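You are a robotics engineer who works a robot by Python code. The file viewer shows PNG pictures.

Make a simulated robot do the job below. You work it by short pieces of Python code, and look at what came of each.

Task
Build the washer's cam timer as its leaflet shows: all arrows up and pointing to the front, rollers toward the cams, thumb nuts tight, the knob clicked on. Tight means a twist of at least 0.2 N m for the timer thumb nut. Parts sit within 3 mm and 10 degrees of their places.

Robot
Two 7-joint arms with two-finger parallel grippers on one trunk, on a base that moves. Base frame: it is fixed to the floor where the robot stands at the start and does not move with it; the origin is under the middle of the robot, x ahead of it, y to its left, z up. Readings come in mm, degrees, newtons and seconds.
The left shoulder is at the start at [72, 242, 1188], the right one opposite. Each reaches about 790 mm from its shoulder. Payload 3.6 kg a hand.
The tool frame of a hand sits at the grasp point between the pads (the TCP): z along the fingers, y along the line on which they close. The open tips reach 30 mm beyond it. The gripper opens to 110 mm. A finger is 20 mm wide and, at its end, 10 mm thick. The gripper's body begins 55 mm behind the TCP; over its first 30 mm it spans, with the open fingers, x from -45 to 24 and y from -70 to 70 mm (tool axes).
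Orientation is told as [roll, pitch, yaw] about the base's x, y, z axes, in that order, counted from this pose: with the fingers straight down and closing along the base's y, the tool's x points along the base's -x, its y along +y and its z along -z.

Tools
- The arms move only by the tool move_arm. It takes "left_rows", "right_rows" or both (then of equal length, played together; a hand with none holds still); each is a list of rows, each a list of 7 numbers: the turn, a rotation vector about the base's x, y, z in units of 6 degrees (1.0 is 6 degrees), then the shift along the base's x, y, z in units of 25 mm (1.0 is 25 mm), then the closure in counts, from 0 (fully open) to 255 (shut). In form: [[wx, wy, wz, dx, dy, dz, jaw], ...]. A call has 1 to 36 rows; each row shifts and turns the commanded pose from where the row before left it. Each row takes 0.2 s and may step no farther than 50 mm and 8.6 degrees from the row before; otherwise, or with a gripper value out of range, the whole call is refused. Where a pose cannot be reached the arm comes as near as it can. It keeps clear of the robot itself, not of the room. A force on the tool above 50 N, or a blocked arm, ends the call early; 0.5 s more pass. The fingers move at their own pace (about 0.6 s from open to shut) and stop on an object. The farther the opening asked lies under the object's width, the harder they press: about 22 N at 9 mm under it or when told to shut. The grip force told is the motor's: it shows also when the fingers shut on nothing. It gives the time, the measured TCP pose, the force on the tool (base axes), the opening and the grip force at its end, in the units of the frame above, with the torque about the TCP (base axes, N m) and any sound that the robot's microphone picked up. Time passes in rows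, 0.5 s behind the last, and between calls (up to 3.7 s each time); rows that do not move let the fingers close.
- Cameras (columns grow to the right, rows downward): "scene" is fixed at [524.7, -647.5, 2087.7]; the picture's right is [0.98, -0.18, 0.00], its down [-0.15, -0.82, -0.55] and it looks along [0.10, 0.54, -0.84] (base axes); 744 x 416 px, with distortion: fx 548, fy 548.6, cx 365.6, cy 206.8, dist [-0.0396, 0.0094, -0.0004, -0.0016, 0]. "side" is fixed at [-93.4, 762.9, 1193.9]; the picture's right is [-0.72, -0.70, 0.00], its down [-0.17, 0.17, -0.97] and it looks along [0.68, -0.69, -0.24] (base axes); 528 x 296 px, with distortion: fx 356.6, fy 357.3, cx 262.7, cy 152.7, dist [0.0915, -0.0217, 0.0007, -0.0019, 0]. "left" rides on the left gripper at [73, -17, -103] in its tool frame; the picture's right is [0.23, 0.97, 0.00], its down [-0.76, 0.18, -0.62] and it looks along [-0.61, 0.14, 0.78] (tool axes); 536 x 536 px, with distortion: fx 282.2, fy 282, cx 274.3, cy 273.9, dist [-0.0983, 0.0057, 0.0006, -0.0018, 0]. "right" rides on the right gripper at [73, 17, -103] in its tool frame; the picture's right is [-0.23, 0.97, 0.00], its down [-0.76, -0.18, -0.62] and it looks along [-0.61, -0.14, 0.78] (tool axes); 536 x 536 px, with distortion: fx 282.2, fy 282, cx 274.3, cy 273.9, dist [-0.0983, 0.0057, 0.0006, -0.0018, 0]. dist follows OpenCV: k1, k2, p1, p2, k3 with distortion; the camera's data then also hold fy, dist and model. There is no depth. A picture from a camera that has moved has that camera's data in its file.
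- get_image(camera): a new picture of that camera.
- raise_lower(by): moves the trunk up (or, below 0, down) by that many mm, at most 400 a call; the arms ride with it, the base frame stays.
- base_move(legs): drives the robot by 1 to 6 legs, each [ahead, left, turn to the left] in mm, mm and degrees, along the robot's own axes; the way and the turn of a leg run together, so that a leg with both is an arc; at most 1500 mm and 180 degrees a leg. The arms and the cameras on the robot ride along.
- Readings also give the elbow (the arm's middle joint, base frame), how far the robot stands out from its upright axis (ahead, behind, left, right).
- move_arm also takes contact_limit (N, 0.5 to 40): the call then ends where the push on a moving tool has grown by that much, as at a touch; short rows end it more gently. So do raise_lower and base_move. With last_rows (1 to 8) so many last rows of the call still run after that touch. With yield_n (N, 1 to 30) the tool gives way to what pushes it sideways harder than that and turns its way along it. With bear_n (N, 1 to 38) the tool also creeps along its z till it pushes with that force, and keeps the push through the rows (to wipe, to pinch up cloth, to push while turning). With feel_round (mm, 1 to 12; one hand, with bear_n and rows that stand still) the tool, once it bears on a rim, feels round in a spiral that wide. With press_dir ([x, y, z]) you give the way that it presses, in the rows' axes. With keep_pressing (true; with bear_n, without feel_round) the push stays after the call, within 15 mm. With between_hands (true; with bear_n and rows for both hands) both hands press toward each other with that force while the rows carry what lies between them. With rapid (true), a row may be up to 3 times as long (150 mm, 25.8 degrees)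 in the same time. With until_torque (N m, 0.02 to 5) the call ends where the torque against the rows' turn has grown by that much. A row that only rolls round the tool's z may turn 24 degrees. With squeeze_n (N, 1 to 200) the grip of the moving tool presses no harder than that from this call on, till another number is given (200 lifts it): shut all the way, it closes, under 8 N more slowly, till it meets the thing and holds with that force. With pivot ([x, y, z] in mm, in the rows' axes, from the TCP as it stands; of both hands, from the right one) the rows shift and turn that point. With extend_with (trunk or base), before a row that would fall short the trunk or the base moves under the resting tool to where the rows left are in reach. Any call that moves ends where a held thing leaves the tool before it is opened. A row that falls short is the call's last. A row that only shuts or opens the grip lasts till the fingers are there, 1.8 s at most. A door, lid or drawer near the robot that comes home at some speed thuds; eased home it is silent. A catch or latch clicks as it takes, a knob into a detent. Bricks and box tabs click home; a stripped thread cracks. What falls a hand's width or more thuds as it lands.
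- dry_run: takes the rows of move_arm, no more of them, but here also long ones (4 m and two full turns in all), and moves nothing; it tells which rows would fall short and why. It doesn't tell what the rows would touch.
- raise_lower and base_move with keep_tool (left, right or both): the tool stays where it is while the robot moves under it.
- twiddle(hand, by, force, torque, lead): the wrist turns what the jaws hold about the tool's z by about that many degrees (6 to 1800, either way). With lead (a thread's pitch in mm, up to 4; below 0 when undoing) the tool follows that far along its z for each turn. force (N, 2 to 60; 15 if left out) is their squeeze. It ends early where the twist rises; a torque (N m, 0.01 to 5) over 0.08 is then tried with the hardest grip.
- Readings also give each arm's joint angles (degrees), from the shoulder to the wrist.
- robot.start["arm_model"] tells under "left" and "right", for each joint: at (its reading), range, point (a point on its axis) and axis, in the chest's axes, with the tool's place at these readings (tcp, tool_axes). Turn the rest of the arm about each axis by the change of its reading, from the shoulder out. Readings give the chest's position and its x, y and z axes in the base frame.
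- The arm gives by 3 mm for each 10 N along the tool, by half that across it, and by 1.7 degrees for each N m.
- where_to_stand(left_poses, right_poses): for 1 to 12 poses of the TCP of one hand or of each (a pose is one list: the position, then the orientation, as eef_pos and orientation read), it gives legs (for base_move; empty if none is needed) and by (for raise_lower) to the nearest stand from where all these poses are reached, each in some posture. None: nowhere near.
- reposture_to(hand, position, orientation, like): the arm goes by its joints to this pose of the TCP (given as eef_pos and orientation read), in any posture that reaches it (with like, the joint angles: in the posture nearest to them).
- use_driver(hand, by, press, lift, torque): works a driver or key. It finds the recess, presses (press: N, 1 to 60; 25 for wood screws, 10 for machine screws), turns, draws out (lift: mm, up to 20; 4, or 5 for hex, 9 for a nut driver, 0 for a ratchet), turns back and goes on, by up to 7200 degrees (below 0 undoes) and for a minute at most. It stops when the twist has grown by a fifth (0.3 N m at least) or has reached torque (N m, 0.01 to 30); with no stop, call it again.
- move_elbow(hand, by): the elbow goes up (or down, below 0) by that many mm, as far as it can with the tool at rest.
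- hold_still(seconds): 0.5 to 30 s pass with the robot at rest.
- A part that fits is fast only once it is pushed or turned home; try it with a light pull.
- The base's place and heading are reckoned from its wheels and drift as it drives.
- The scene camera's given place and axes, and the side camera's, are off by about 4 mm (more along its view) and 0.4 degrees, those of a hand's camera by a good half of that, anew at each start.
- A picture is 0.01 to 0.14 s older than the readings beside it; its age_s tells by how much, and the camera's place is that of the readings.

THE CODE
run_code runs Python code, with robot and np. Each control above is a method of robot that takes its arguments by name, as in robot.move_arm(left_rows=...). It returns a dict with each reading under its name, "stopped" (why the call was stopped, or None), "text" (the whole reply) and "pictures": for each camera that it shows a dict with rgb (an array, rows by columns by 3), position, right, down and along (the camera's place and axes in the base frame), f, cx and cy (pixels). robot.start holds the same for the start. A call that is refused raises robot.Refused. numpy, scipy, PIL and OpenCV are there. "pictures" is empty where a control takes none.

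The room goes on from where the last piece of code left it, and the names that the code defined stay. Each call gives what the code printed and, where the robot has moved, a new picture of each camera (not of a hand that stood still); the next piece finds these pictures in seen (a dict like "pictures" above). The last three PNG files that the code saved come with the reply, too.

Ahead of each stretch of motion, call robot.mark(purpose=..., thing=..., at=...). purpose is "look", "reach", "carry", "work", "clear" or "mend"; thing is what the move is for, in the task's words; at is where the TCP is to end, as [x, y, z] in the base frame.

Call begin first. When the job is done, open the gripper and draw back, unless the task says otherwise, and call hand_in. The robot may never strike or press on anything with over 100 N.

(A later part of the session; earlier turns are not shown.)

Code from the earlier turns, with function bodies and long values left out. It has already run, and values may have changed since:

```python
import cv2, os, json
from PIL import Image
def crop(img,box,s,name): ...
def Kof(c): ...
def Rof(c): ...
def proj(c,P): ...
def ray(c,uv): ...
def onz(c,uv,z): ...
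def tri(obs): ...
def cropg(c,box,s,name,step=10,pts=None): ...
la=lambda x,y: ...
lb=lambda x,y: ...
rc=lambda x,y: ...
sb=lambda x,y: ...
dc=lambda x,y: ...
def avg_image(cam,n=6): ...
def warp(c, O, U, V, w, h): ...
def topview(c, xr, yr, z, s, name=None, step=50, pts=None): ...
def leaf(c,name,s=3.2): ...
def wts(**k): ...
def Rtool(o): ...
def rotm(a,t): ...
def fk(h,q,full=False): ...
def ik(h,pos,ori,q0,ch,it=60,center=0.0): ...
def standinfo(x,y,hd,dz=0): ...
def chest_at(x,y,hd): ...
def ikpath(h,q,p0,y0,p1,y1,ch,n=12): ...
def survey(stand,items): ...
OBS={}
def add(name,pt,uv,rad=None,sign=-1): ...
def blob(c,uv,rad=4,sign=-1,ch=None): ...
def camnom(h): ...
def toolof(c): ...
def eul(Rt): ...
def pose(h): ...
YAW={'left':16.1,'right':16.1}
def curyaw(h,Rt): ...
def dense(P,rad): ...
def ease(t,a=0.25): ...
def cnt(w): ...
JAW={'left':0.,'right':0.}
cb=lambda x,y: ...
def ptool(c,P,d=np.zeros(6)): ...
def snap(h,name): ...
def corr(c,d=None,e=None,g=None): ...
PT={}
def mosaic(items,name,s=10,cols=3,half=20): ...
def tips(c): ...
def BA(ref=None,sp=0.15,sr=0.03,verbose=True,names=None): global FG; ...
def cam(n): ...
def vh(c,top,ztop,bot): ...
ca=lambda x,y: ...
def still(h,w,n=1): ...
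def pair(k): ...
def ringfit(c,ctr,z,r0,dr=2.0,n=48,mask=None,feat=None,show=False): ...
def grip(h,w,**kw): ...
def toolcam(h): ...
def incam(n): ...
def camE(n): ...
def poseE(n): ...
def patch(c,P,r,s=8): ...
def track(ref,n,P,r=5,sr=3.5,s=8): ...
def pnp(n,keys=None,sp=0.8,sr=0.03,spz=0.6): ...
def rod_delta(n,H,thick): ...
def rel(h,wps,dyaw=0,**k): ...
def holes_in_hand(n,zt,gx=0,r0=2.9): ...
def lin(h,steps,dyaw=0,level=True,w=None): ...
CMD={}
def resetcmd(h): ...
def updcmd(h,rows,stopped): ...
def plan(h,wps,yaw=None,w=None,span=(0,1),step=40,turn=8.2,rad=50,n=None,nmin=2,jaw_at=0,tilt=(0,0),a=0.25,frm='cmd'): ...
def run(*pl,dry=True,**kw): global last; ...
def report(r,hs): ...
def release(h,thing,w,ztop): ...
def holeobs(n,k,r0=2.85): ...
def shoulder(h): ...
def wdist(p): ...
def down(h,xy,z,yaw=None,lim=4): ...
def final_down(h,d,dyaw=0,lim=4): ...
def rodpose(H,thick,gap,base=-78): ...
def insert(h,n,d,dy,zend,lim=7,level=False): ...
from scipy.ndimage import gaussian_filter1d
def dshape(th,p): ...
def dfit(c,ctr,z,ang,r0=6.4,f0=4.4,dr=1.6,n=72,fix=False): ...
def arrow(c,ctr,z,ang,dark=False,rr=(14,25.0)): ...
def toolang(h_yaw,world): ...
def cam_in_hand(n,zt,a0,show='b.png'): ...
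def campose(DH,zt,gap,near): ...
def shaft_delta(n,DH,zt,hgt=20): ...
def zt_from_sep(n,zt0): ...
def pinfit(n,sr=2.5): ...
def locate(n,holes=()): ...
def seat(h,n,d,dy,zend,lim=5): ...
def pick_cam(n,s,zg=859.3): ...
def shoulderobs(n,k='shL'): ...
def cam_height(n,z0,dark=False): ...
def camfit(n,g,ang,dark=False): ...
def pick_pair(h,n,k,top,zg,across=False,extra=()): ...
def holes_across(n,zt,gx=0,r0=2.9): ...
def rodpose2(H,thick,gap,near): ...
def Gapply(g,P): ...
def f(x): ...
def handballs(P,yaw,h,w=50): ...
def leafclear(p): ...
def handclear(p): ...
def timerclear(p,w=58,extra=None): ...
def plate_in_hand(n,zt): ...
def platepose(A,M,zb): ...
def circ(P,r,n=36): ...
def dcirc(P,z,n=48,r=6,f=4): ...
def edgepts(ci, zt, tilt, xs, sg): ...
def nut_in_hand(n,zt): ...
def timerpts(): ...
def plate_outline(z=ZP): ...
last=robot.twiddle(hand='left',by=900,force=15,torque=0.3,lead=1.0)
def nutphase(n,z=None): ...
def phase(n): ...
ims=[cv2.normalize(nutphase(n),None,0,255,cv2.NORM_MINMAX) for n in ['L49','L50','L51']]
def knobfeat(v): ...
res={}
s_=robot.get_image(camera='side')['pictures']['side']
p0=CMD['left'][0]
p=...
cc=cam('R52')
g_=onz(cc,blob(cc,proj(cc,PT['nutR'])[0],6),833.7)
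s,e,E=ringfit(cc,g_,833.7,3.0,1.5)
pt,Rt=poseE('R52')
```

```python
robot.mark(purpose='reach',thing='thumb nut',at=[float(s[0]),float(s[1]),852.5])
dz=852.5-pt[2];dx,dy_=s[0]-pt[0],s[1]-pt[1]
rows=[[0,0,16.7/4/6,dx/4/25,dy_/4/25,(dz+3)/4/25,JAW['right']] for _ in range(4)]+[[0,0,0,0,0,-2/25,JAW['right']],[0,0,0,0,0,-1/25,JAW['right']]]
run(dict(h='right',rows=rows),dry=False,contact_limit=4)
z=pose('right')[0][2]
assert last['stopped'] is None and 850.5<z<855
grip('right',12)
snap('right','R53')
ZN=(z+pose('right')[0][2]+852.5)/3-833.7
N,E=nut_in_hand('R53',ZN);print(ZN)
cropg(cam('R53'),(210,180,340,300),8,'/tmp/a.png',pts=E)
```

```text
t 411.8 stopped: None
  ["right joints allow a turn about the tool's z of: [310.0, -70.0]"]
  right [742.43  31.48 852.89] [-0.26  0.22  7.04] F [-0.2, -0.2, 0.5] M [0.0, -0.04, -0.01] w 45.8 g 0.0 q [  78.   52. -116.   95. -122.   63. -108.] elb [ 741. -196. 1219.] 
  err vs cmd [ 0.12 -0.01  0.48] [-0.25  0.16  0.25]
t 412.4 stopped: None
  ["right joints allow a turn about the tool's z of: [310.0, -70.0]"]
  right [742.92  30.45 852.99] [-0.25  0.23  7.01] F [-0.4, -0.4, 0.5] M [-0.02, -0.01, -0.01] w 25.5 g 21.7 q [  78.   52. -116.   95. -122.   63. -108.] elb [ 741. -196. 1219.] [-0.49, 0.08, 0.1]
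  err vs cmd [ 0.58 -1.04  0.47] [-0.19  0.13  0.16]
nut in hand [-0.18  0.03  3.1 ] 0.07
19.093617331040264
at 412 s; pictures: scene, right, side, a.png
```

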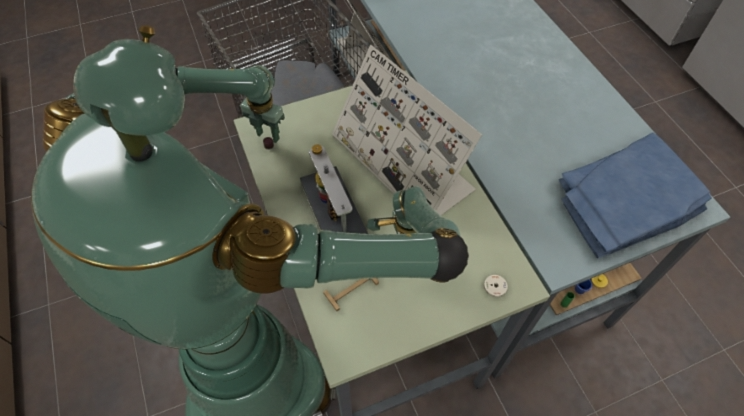

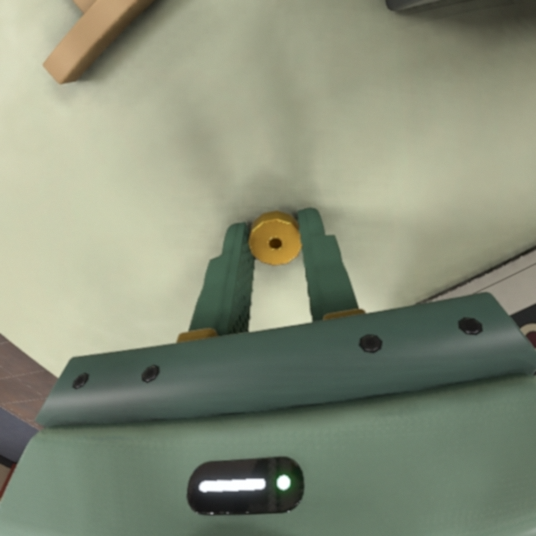

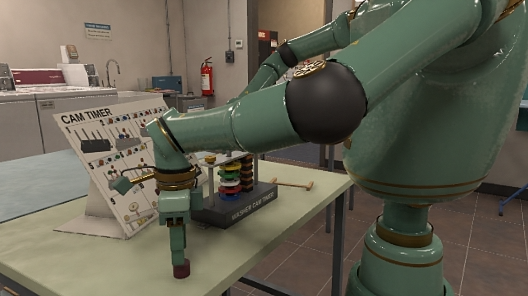

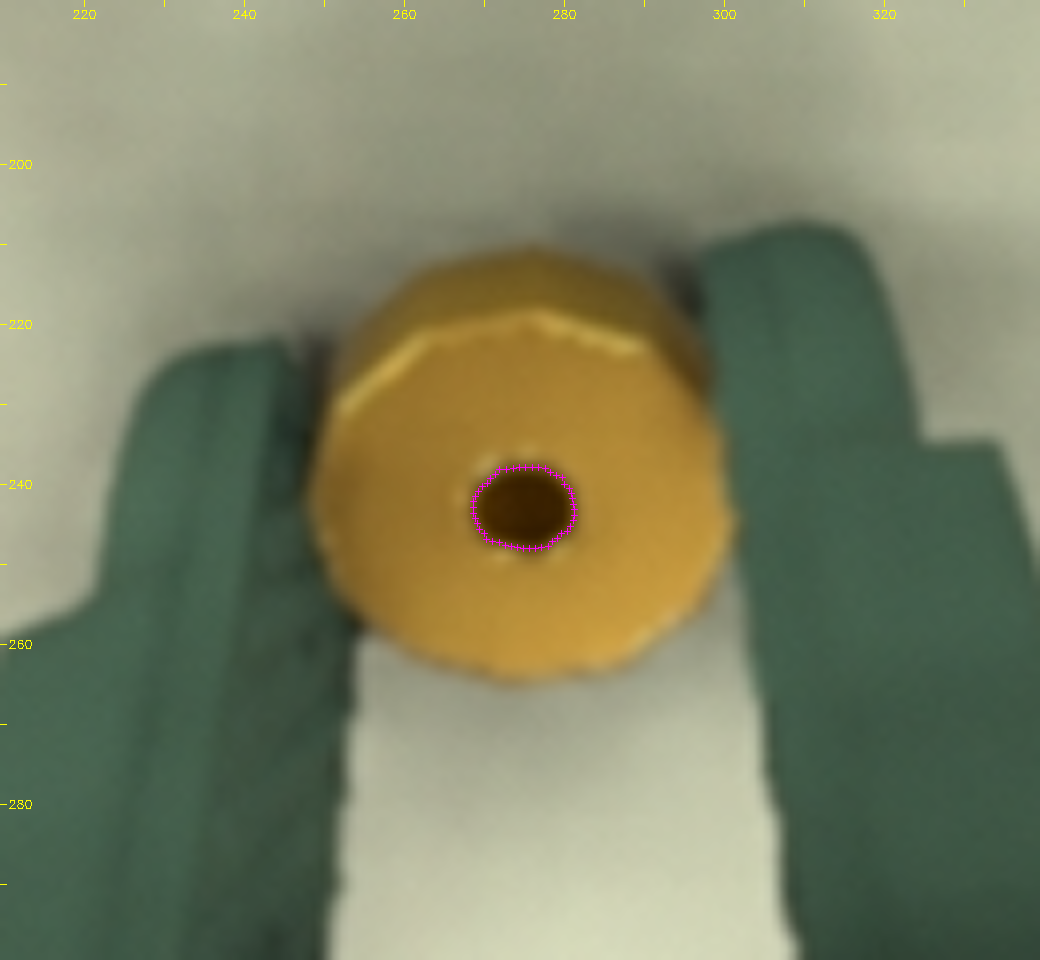

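```python
ms=[]
for n in ['R43','R44']:
    cc=cam(n)
    for k in ['rodF','rodB']:
        u=blob(cc,proj(camE(n),PT[k])[0],3,sign=1);print(n,k,u.round(2),proj(camE(n),PT[k])[0].round(2))
    cE=camE(n)
    ms.append((cE,proj(cE,[*PT['postR'][:2],972])[0],proj(cE,np.r_[circ([*PT['postR'][:2],982],3,16),circ([*PT['postR'][:2],962],6,24)])))
cE=cam('R50')
ms.append((cE,proj(cE,[*PT['postR'][:2],972])[0],proj(cE,np.r_[circ([*PT['postR'][:2],982],3,16),circ([*PT['postR'][:2],968],3,16)])))
mosaic(ms,'/tmp/a.png',s=12,half=18,cols=3)
print([(n,p) for (n,p) in OBS if p=='postR'])
```

```text
R43 rodF [259.94 199.31] [260.3  199.33]
R43 rodB [295.47 192.12] [295.79 191.31]
R44 rodF [260.18 200.97] [260.66 201.03]
R44 rodB [296.09 193.19] [296.52 192.97]
[('L7', 'postR'), ('R1', 'postR'), ('R5', 'postR'), ('L24', 'postR'), ('L25', 'postR'), ('R28', 'postR'), ('R29', 'postR'), ('R30', 'postR'), ('R37', 'postR')]
at 412 s; pictures: a.png
```

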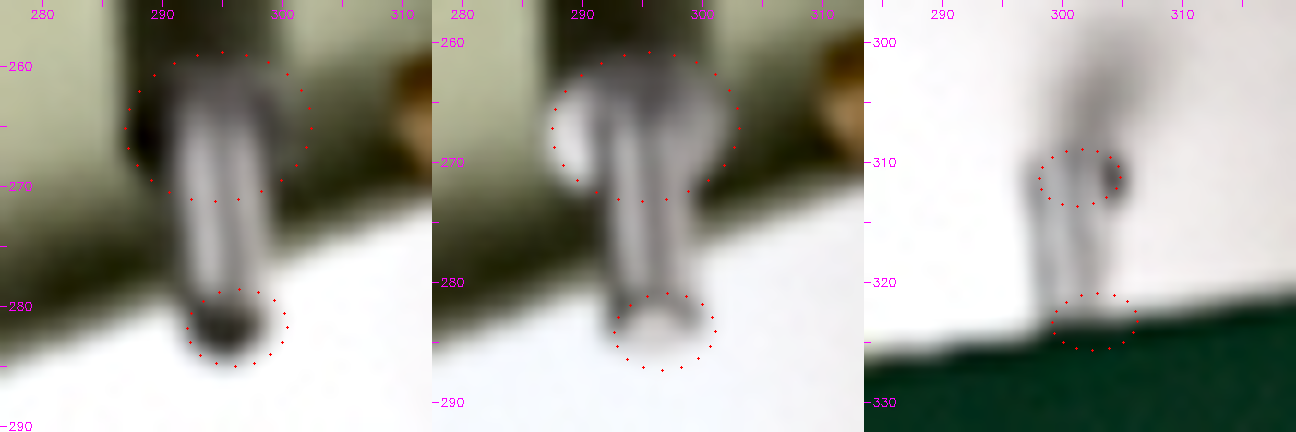

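```python
PT['postR']=np.array([593.97,99.65,982.0])
Rt=Rtool([0,0,13]);tp=PT['postR']+[0,0,5]-Rt@(N+[0,0,14]);print(tp)
p0=CMD['right'][0]
p=plan('right',[[p0[0],p0[1],925],[690,55,1030],[tp[0]+2,tp[1]-1,1042],tp],yaw=13,rad=55,span=(0.1,0.95),step=40)
print(p['n'],wdist(p),leafclear(p),handclear(p),timerclear(p,26))
assert leafclear(p)>50 and timerclear(p,26)[1]>10
robot.mark(purpose='carry',thing='thumb nut',at=[float(tp[0]),float(tp[1]),1004.5])
run(p)
snap('right','R54');N,E=nut_in_hand('R54',ZN)
cc=cam('R54');ZP=968.0
cropg(cc,(200,90,536,300),3,'/tmp/a.png',pts=proj(cc,np.r_[plate_outline(ZP),[PT['shaft'],PT['studL'],PT['postR']]]))
u=proj(cc,PT['shaft'])[0].astype(int)
cropg(cc,(u[0]-55,u[1]-40,min(536,u[0]+25),u[1]+25),12,'/tmp/b.png',pts=proj(cc,np.r_[circ(PT['shaft'],3,12),dcirc(PT['shaft'],989,24),circ([*PT['shaft'][:2],ZP],6.55,24)]))
```

```text
[ 593.80558354   99.58372803 1020.09361733]
10 (333, 449) 77 260 (array([44, 44, 51, 69, 92, 77, 58, 43, 28, 20, 14]), 14)
t 414.8 stopped: None
  ["right joints allow a turn about the tool's z of: [290.0, -90.0]"]
  right [ 591.91   98.84 1020.57] [-0.24  0.16 12.89] F [-0.1, 0.1, -0.1] M [-0.02, 0.02, 0.0] w 25.5 g 22.0 q [  96.   42. -109.  124. -125.   89.  -90.] elb [ 745. -135. 1291.] 
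  err vs cmd [-1.89 -0.74  0.47] [-0.27  0.1  -0.11]
nut in hand [-0.18  0.    3.03] 0.05
at 415 s; pictures: scene, right, side, a.png, b.png
```

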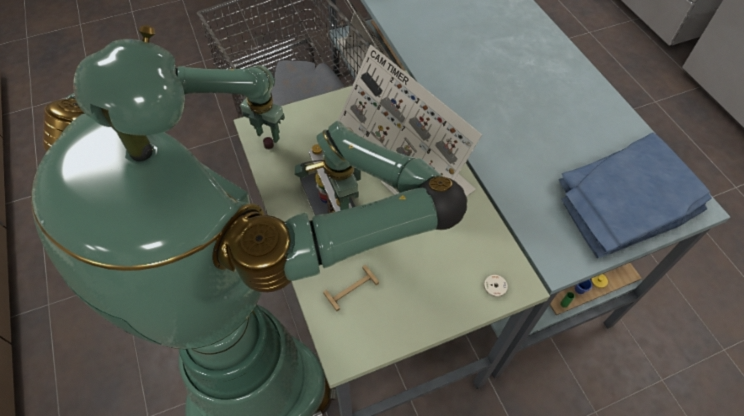

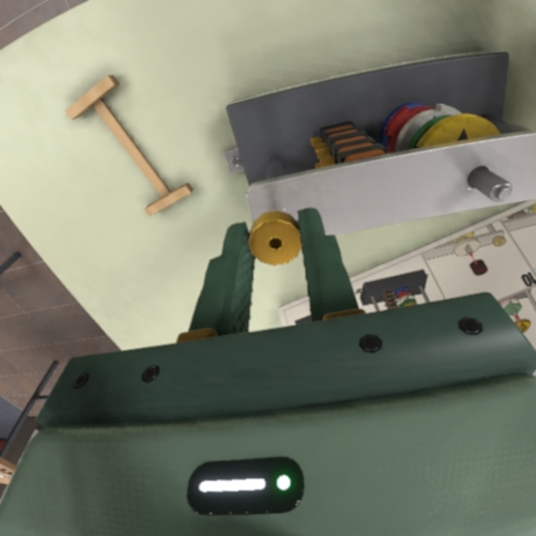

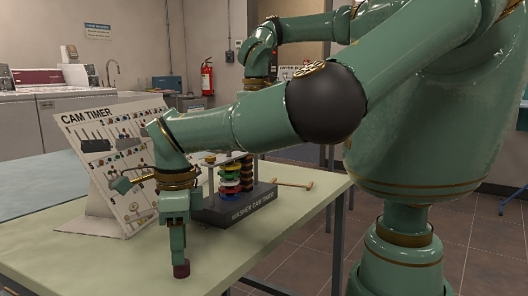

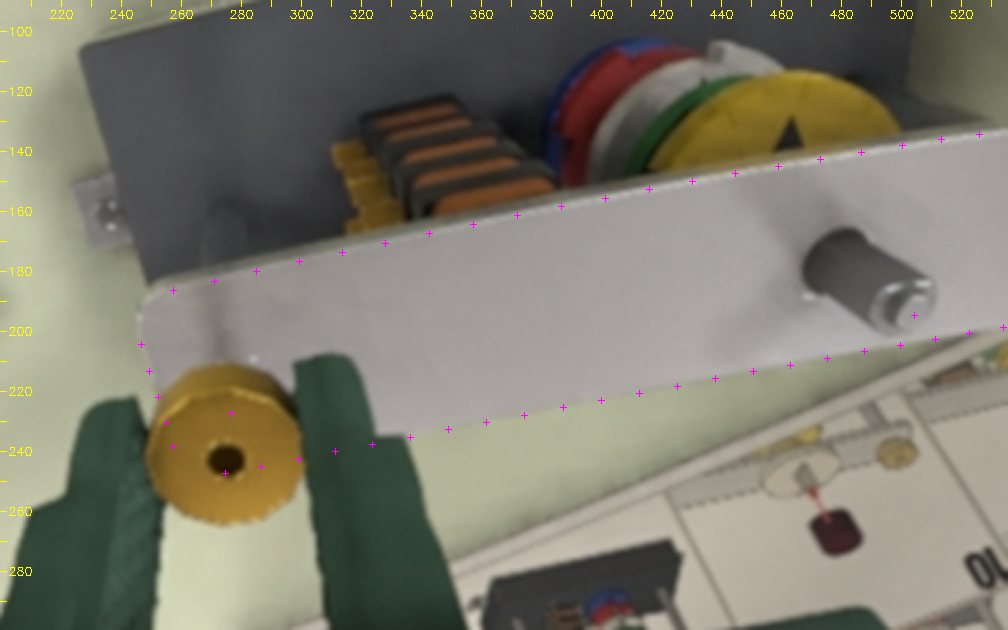

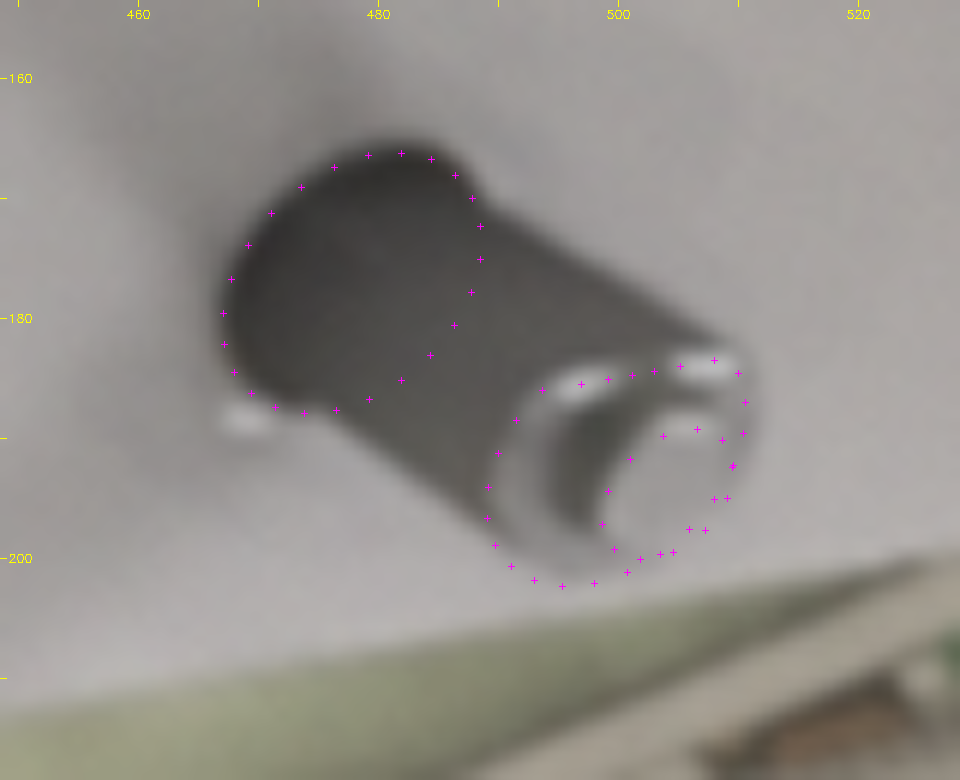

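```python
run(lin('right',[[1.3,0.8,-1.5],[0,0,-2],[0,0,-1.5],[0,0,-1.5],[0,0,-2],[0,0,-2.5],[0,0,-2.5],[0,0,-1.5],[0,0,-1],[0,0,-1]],0,level=True),dry=False,contact_limit=4)
snap('right','R55');N1,E=nut_in_hand('R55',ZN)
print('nut bottom',pose('right')[0][2]-ZN-14, last['right_eef_pos'])
cc=cam('R55')
cropg(cc,(200,110,536,300),3,'/tmp/a.png',pts=proj(cc,np.r_[plate_outline(ZP),circ(PT['shaft'],3,12),[PT['postR']]]))
```

```text
t 417.0 stopped: stopped in row 9 (right hand): the force on the tool changed by as much as was asked; the commanded pose now lies on the row's line, as far along as the tool got
  ["right joints allow a turn about the tool's z of: [290.0, -90.0]"]
  right [ 593.9    97.47 1006.41] [ 0.36  0.15 13.02] F [-3.4, -0.3, -0.7] M [-0.04, 0.11, 0.04] w 25.5 g 22.2 q [  94.   42. -109.  123. -126.   87.  -90.] elb [ 746. -133. 1283.] 
nut in hand [-0.18  0.02  3.07] 0.05
nut bottom 973.3136853535359 [593.2, 98.9, 1008.4]
at 417 s; pictures: scene, right, side, a.png
```

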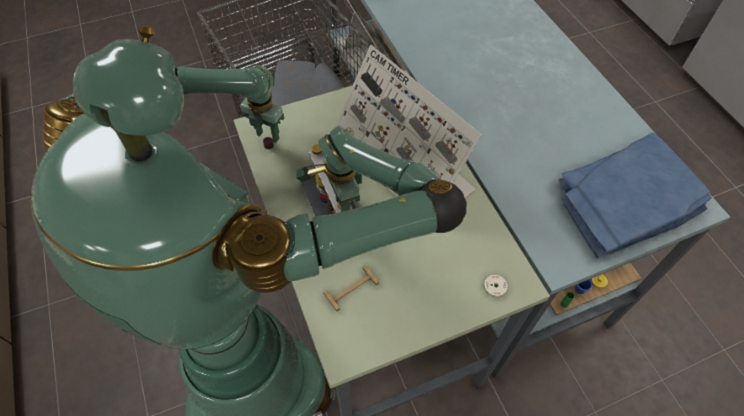

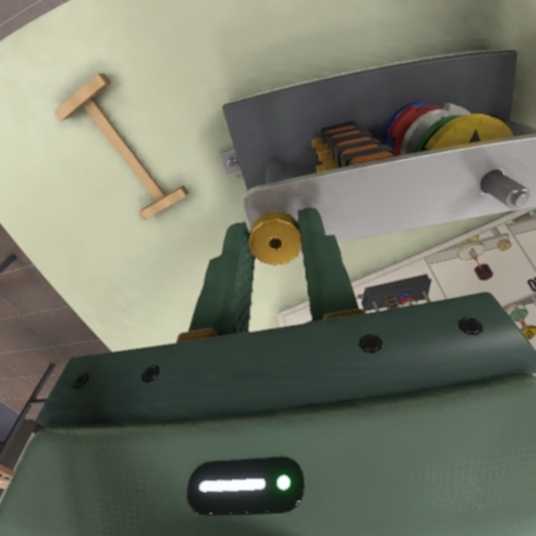

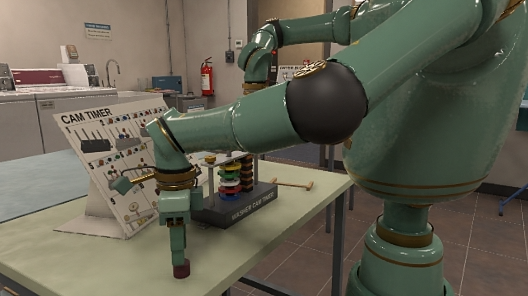

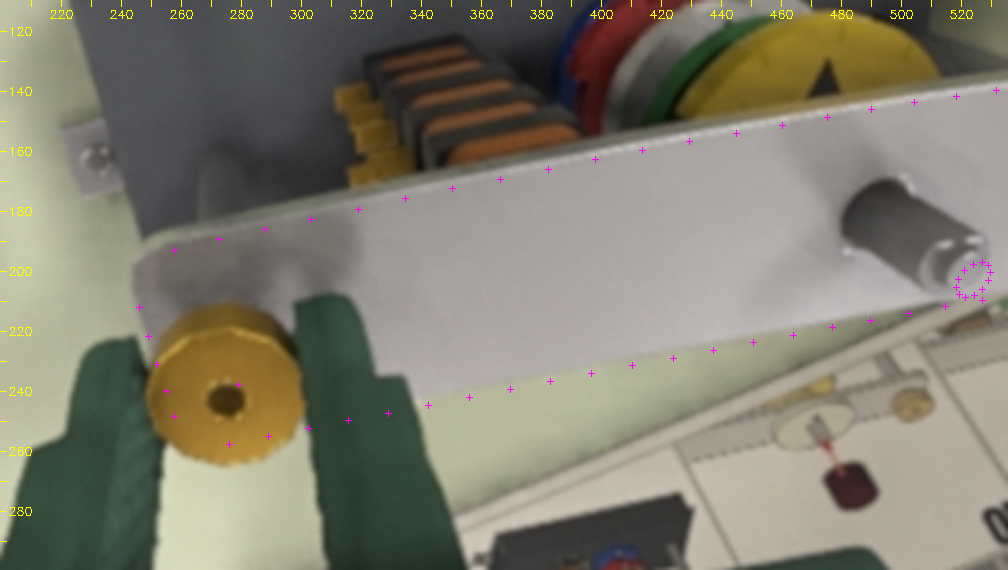

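```python
run(lin('right',[[-0.8,0,-0.8],[0,0,-1],[0,0,-1],[0,0,-0.8],[0,0,-0.8]],0,level=True),dry=False,contact_limit=5)
snap('right','R56');N1,E=nut_in_hand('R56',ZN)
print('nut bottom',pose('right')[0][2]-ZN-14, last['right_eef_pos'])
s_=robot.get_image(camera='side')['pictures']['side']
cropg(s_,(232,125,282,165),18,'/tmp/a.png',step=5)
```

```text
t 418.4 stopped: stopped in row 4 (right hand): the force on the tool changed by as much as was asked; the commanded pose now lies on the row's line, as far along as the tool got
  ["right joints allow a turn about the tool's z of: [290.0, -90.0]"]
  right [ 593.55   98.04 1005.91] [-0.08 -0.07 13.06] F [-1.0, -1.6, -0.9] M [-0.06, 0.08, 0.05] w 25.5 g 21.6 q [  94.   42. -110.  123. -127.   88.  -89.] elb [ 743. -129. 1279.] 
nut in hand [-0.02  0.02  3.03] 0.05
nut bottom 972.8186118046347 [593.2, 98.7, 1004.8]
at 418 s; pictures: scene, side, a.png
```

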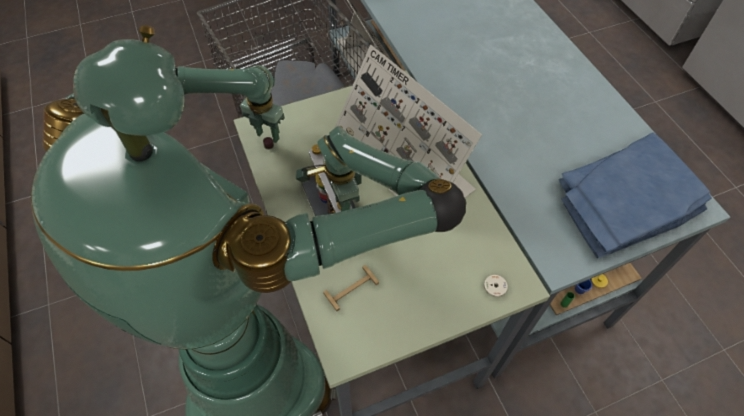

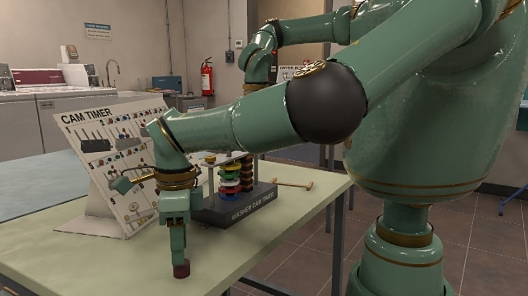

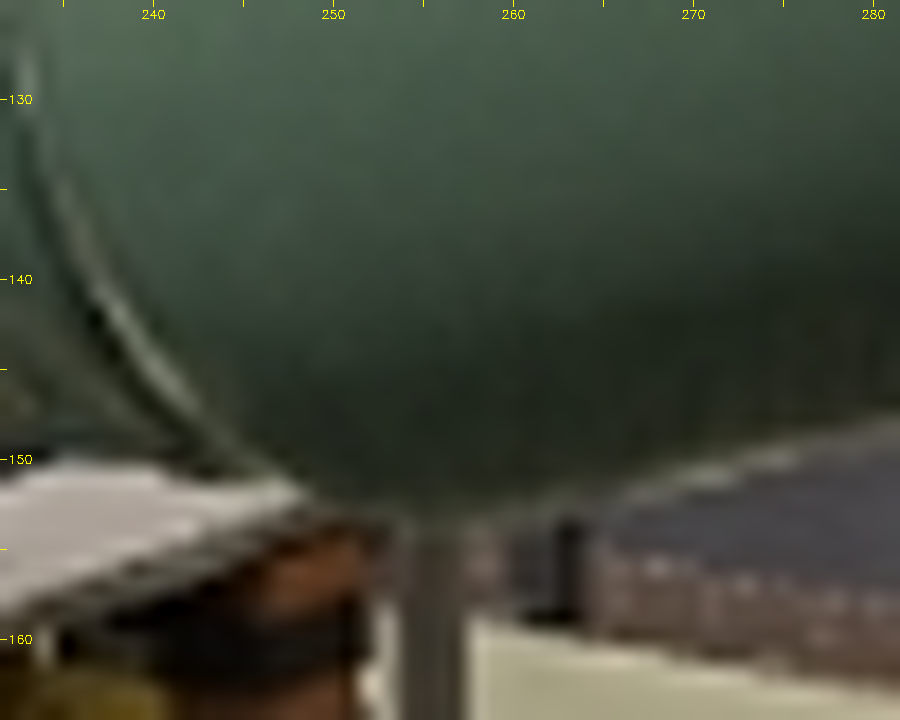

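```python
robot.mark(purpose='work',thing='thumb nut',at=[593.8,99.3,1001.2])
angs=[10,20]+[23]*9+[20,13]
print(sum(angs))
rows=[[0,0,-a/6,0,0,0,JAW['right']] for a in angs]
print(robot.dry_run(right_rows=rows)['text'])
YAW['right']=13-sum(angs)
run(dict(h='right',rows=rows),dry=False,bear_n=3,until_torque=0.15)
print(last['right_eef_pos'])
snap('right','R57');N1,E=nut_in_hand('R57',ZN)
cropg(cam('R57'),(210,180,340,300),8,'/tmp/a.png')
```

```text
270
every row is in reach
t 421.4 stopped: None
  ["right joints allow a turn about the tool's z of: [20.0, -360.0]"]
  right [ 592.97   98.67 1003.7 ] [  0.17  -0.2  103.13] F [-4.7, -2.5, 3.2] M [0.01, -0.02, 0.02] w 25.5 g 22.1 q [  53.   40.  -63.  123. -164.  132.  148.] elb [ 708. -163. 1133.] 
[593.0, 97.0, 1004.5]
nut in hand [0.04 0.08 3.08] 0.05
at 421 s; pictures: scene, right, side, a.png
```

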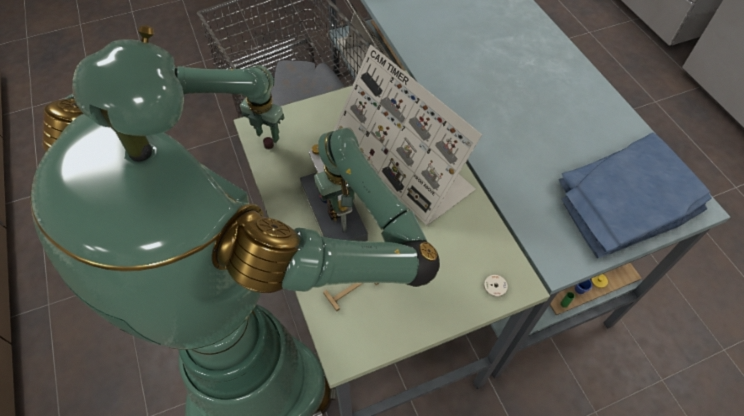

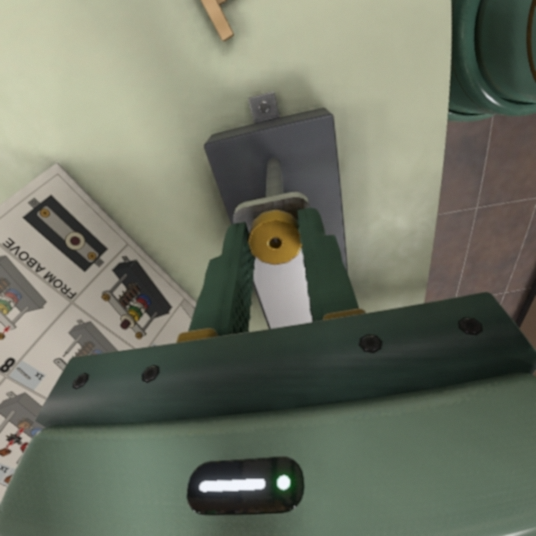

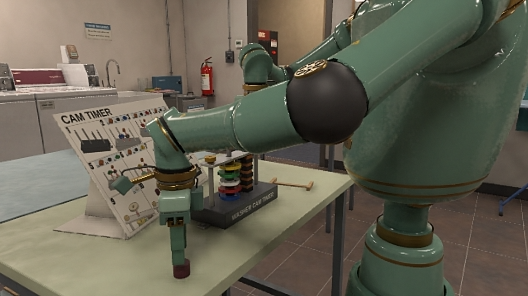

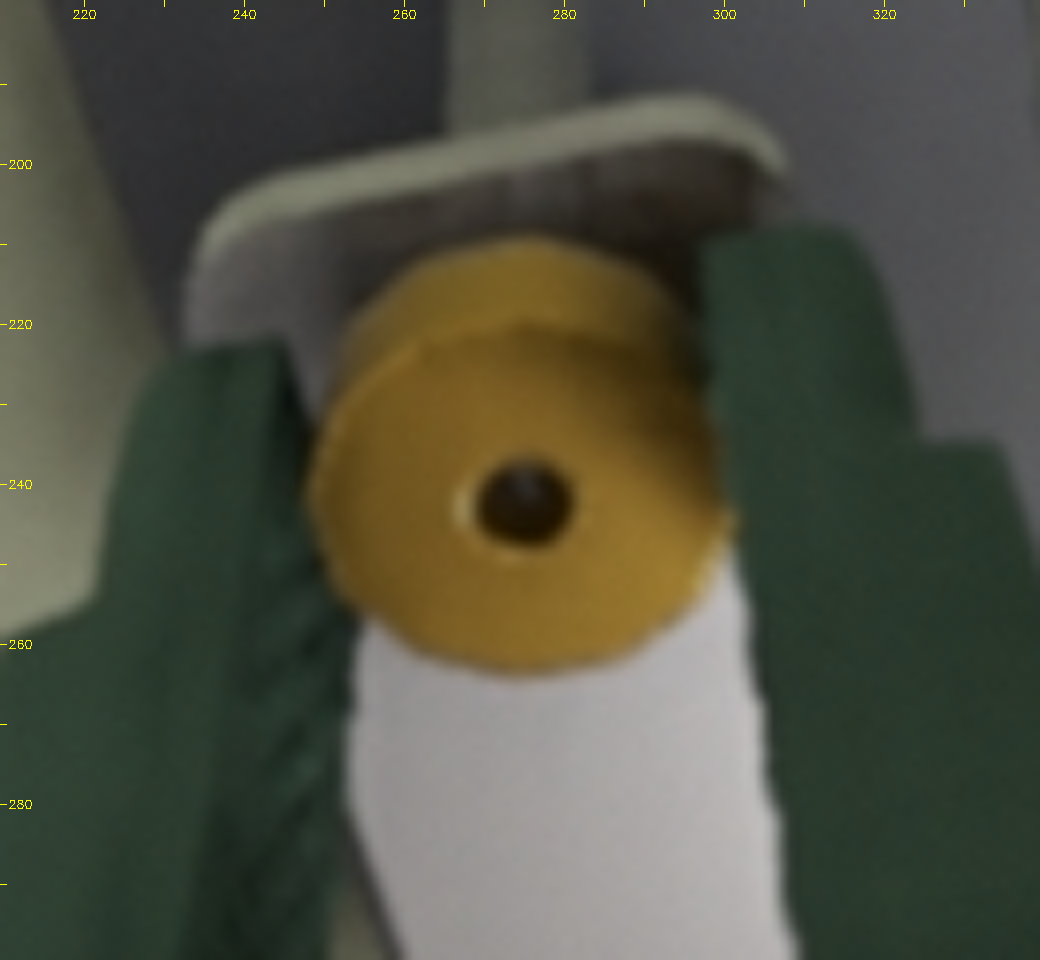

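```python
def prof(total,mx=23.5):
    n=int(np.ceil((total-60)/mx));return [10,20]+[(total-60)/n]*n+[20,10]
def stroke(h,back,fwd,shift=(0,0,0),ut=0.15):
    pr=prof(back);sh=np.array(shift,float)/len(pr)/25
    rows=still(h,36)+[[0,0,a/6,*sh,cnt(36)] for a in pr]
    t=robot.dry_run(**{h+'_rows':rows})['text'];assert 'every row is in reach' in t,t
    YAW[h]+=back
    run(dict(h=h,rows=rows+[[0,0,0,0,0,0,255]]),dry=False)
    assert last['stopped'] is None and 24.5<last[h+'_width']<26.5
    rows=[[0,0,-a/6,0,0,0,255] for a in prof(fwd)]
    y0=YAW[h];q0=last[h+'_joint angles'][6]
    YAW[h]-=fwd/2
    run(dict(h=h,rows=rows),dry=False,bear_n=3,until_torque=ut)
    y=eul(pose(h)[1])[2];YAW[h]=y0-((y0-y+5)%360-5);print('yaw',YAW[h],last[h+'_eef_pos'])
stroke('right',330,330,shift=(-0.4,0,0))
snap('right','R58');N1,E=nut_in_hand('R58',ZN)
cropg(cam('R58'),(210,180,340,300),8,'/tmp/a.png')
```

```text
t 426.7 stopped: None
  ["right joints allow a turn about the tool's z of: [350.0, -30.0]"]
  right [ 593.61  100.6  1003.91] [ 0.01 -0.4  73.42] F [-3.8, 0.0, 0.5] M [0.02, 0.06, -0.02] w 25.5 g 21.7 q [ 106.   37. -124.  123. -117.   73. -142.] elb [ 739. -111. 1332.] 
  err vs cmd [1.04 1.93 0.21] [ 0.15 -0.22  0.28]
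t 430.4 stopped: None
  ["right joints allow a turn about the tool's z of: [20.0, -360.0]"]
  right [ 592.78   99.73 1003.12] [  0.06  -0.26 102.73] F [-5.9, 1.0, 3.2] M [0.02, 0.18, 0.03] w 25.5 g 21.8 q [  58.   42.  -69.  123. -158.  124.  154.] elb [ 718. -159. 1153.] 
yaw -257.26811853278394 [592.6, 98.8, 1001.3]
nut in hand [ 0.61 -0.    3.2 ] 0.06
at 430 s; pictures: scene, side, a.png
```

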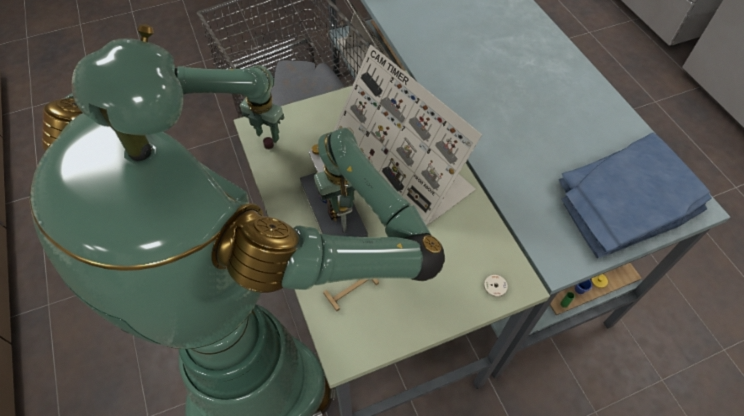

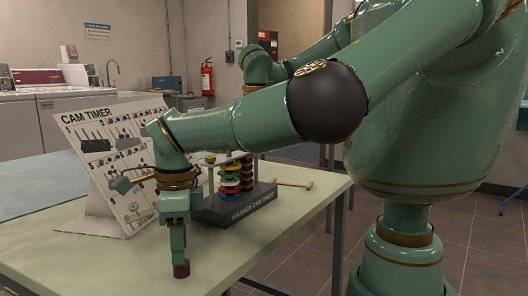

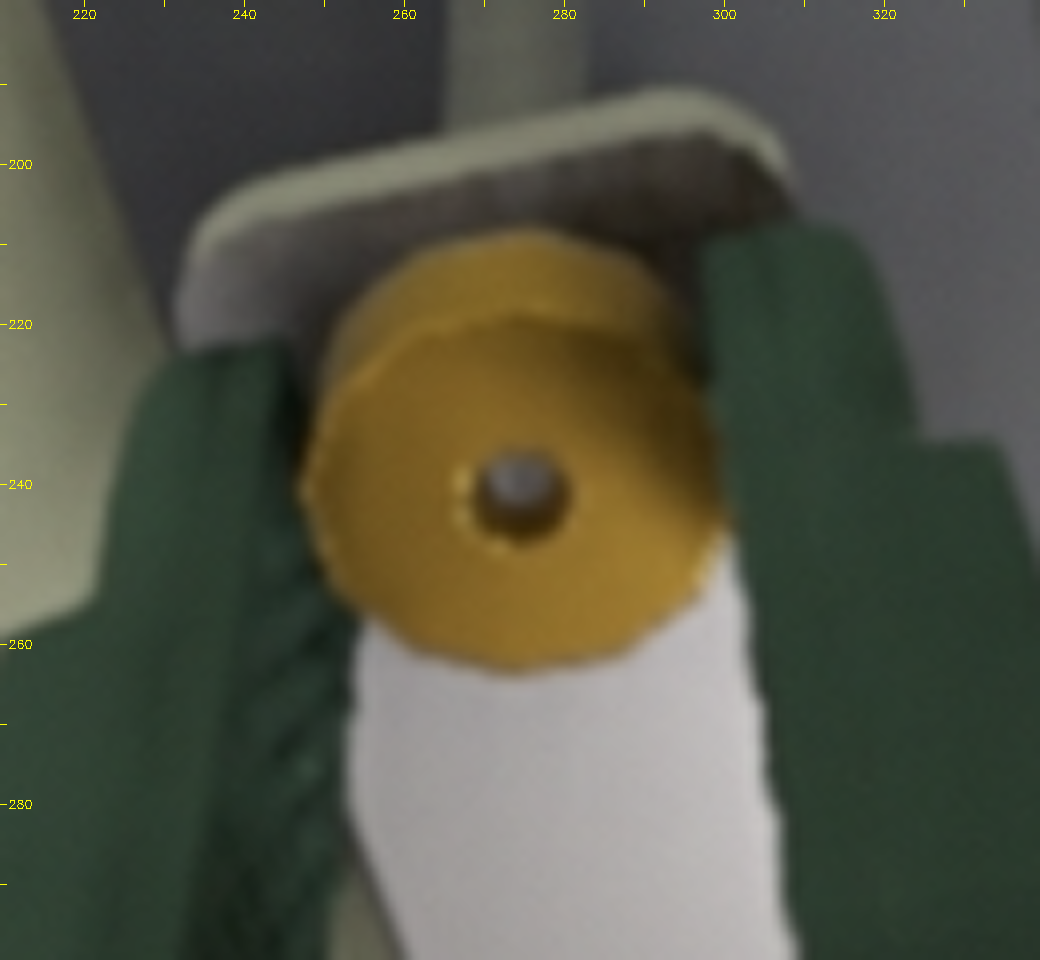

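```python
stroke('right',330,330,shift=(-0.8,0.1,0))
snap('right','R59');N1,E=nut_in_hand('R59',ZN)
cropg(cam('R59'),(210,180,340,300),8,'/tmp/a.png')
```

```text
t 435.4 stopped: None
  ["right joints allow a turn about the tool's z of: [350.0, -40.0]"]
  right [ 593.29   98.82 1002.28] [-0.24 -0.01 72.83] F [1.7, -0.3, 2.6] M [-0.03, -0.02, 0.05] w 25.5 g 21.8 q [ 106.   36. -125.  123. -117.   72. -141.] elb [ 738. -109. 1332.] 
  err vs cmd [ 1.31 -1.01 -0.83] [-0.33 -0.2   0.1 ]
t 439.0 stopped: None
  ["right joints allow a turn about the tool's z of: [20.0, -360.0]"]
  right [ 591.71  100.17 1001.26] [ -0.01  -0.04 102.86] F [-1.1, -1.2, 3.4] M [-0.04, -0.03, 0.0] w 25.5 g 22.2 q [  59.   42.  -70.  123. -157.  123.  155.] elb [ 717. -161. 1155.] 
yaw -257.1366392477065 [592.7, 100.3, 1000.6]
nut in hand [ 0.03 -0.24  3.16] 0.1
at 439 s; pictures: scene, side, a.png
```

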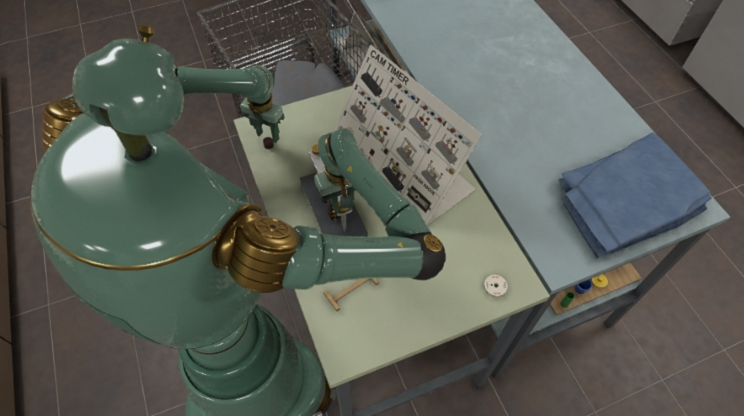

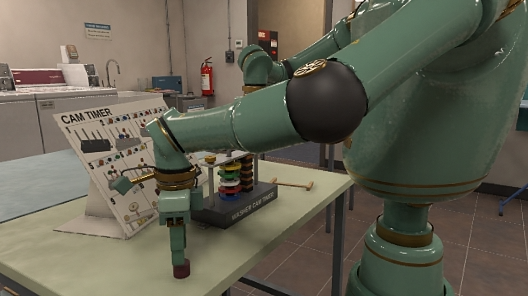

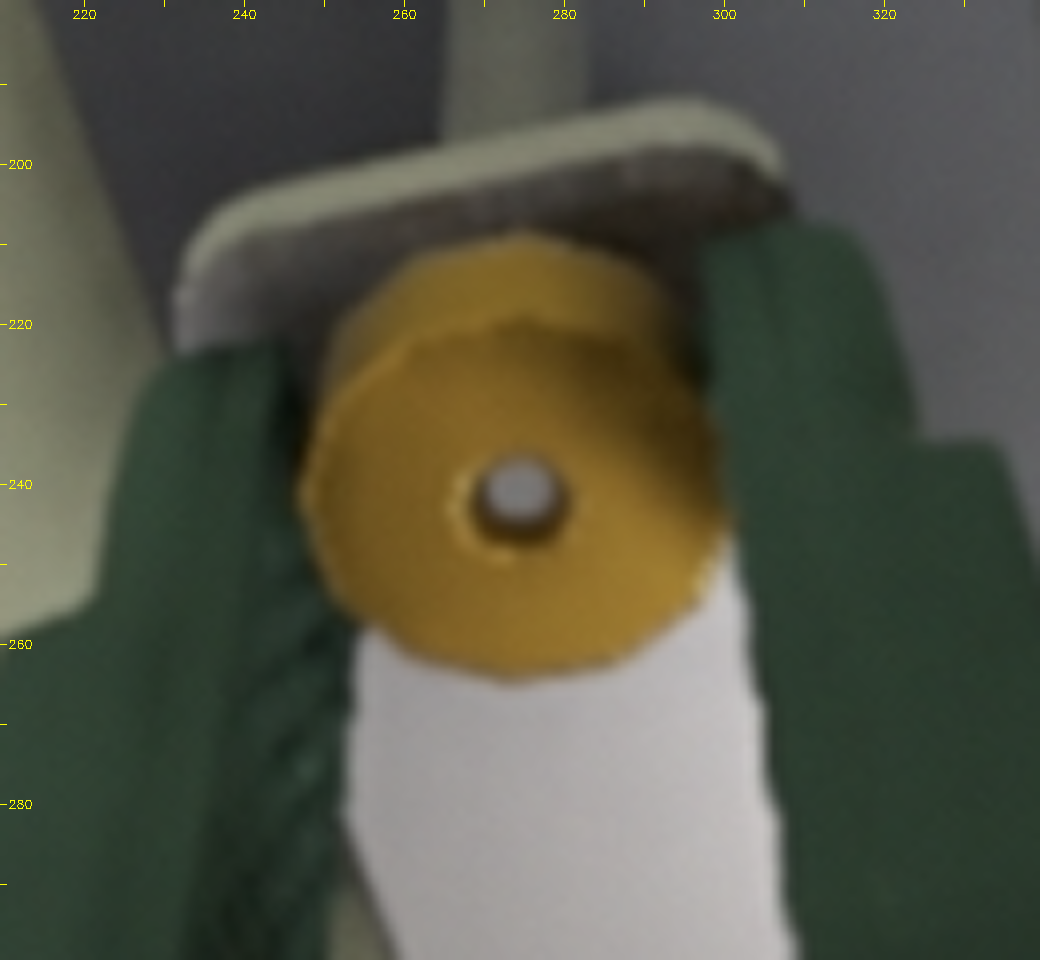

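```python
stroke('right',330,330,shift=(0,0,0.6),ut=0.13)
snap('right','R60');N1,E=nut_in_hand('R60',ZN)
cropg(cam('R60'),(210,180,340,300),8,'/tmp/a.png')
```

```text
t 443.6 stopped: None
  ["right joints allow a turn about the tool's z of: [350.0, -40.0]"]
  right [592.91  98.06 999.71] [-0.18 -0.28 73.21] F [3.8, -0.9, 1.5] M [0.0, -0.04, -0.01] w 25.5 g 21.9 q [ 107.   36. -126.  123. -117.   71. -141.] elb [ 738. -106. 1336.] 
  err vs cmd [ 1.2  -2.11 -2.14] [ 0.18 -0.23  0.35]
t 447.3 stopped: None
  ["right joints allow a turn about the tool's z of: [20.0, -360.0]"]
  right [ 592.52   99.58 1000.7 ] [ -0.09  -0.37 102.78] F [1.7, -0.4, 0.7] M [-0.16, 0.01, 0.05] w 25.5 g 22.4 q [  59.   42.  -71.  123. -157.  122.  156.] elb [ 722. -164. 1154.] 
yaw -257.21778107582475 [593.2, 99.5, 998.9]
nut in hand [-1.05 -0.27  2.84] 0.14
at 447 s; pictures: scene, side, a.png
```

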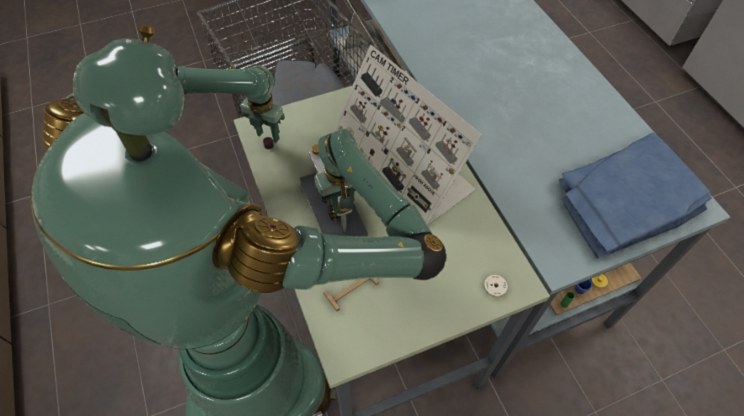

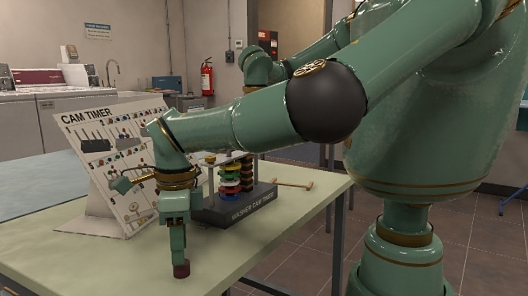

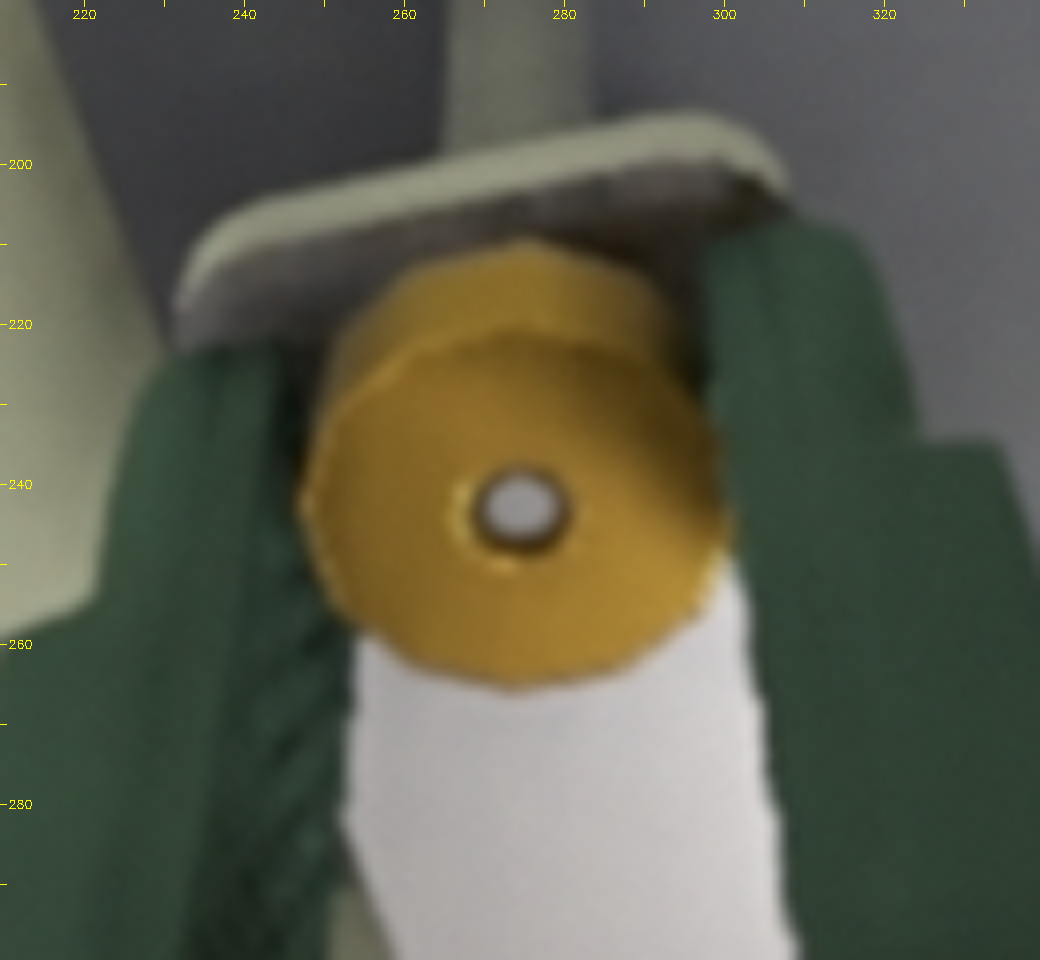

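```python
stroke('right',240,240,shift=(0.3,0,1.6),ut=0.13)
snap('right','R61');N1,E=nut_in_hand('R61',ZN)
cropg(cam('R61'),(210,180,340,300),8,'/tmp/a.png')
```

```text
t 451.0 stopped: None
  ["right joints allow a turn about the tool's z of: [260.0, -130.0]"]
  right [592.11  99.36 999.3 ] [  0.03  -0.4  -16.73] F [-1.8, -0.5, 0.1] M [-0.02, -0.02, 0.04] w 25.5 g 22.0 q [  95.   41. -113.  123. -126.   85.  -57.] elb [ 743. -124. 1284.] 
  err vs cmd [-0.71 -0.22 -3.  ] [ 0.1  -0.06  0.49]
t 453.7 stopped: stopped in row 11 (right hand): the torque grew by the amount asked; the commanded pose is now the measured one
  ["right joints allow a turn about the tool's z of: [60.0, -320.0]"]
  right [593.18  98.23 998.5 ] [  0.02  -0.01 143.65] F [-3.6, 0.0, 1.1] M [0.1, 0.06, -0.16] w 25.5 g 22.6 q [  65.   43.  -78.  123. -151.  116.  121.] elb [ 729. -158. 1178.] 
yaw -216.34987403097867 [594.0, 98.2, 998.5]
nut in hand [-2.53 -0.95  3.14] 0.2
at 454 s; pictures: scene, right, side, a.png
```

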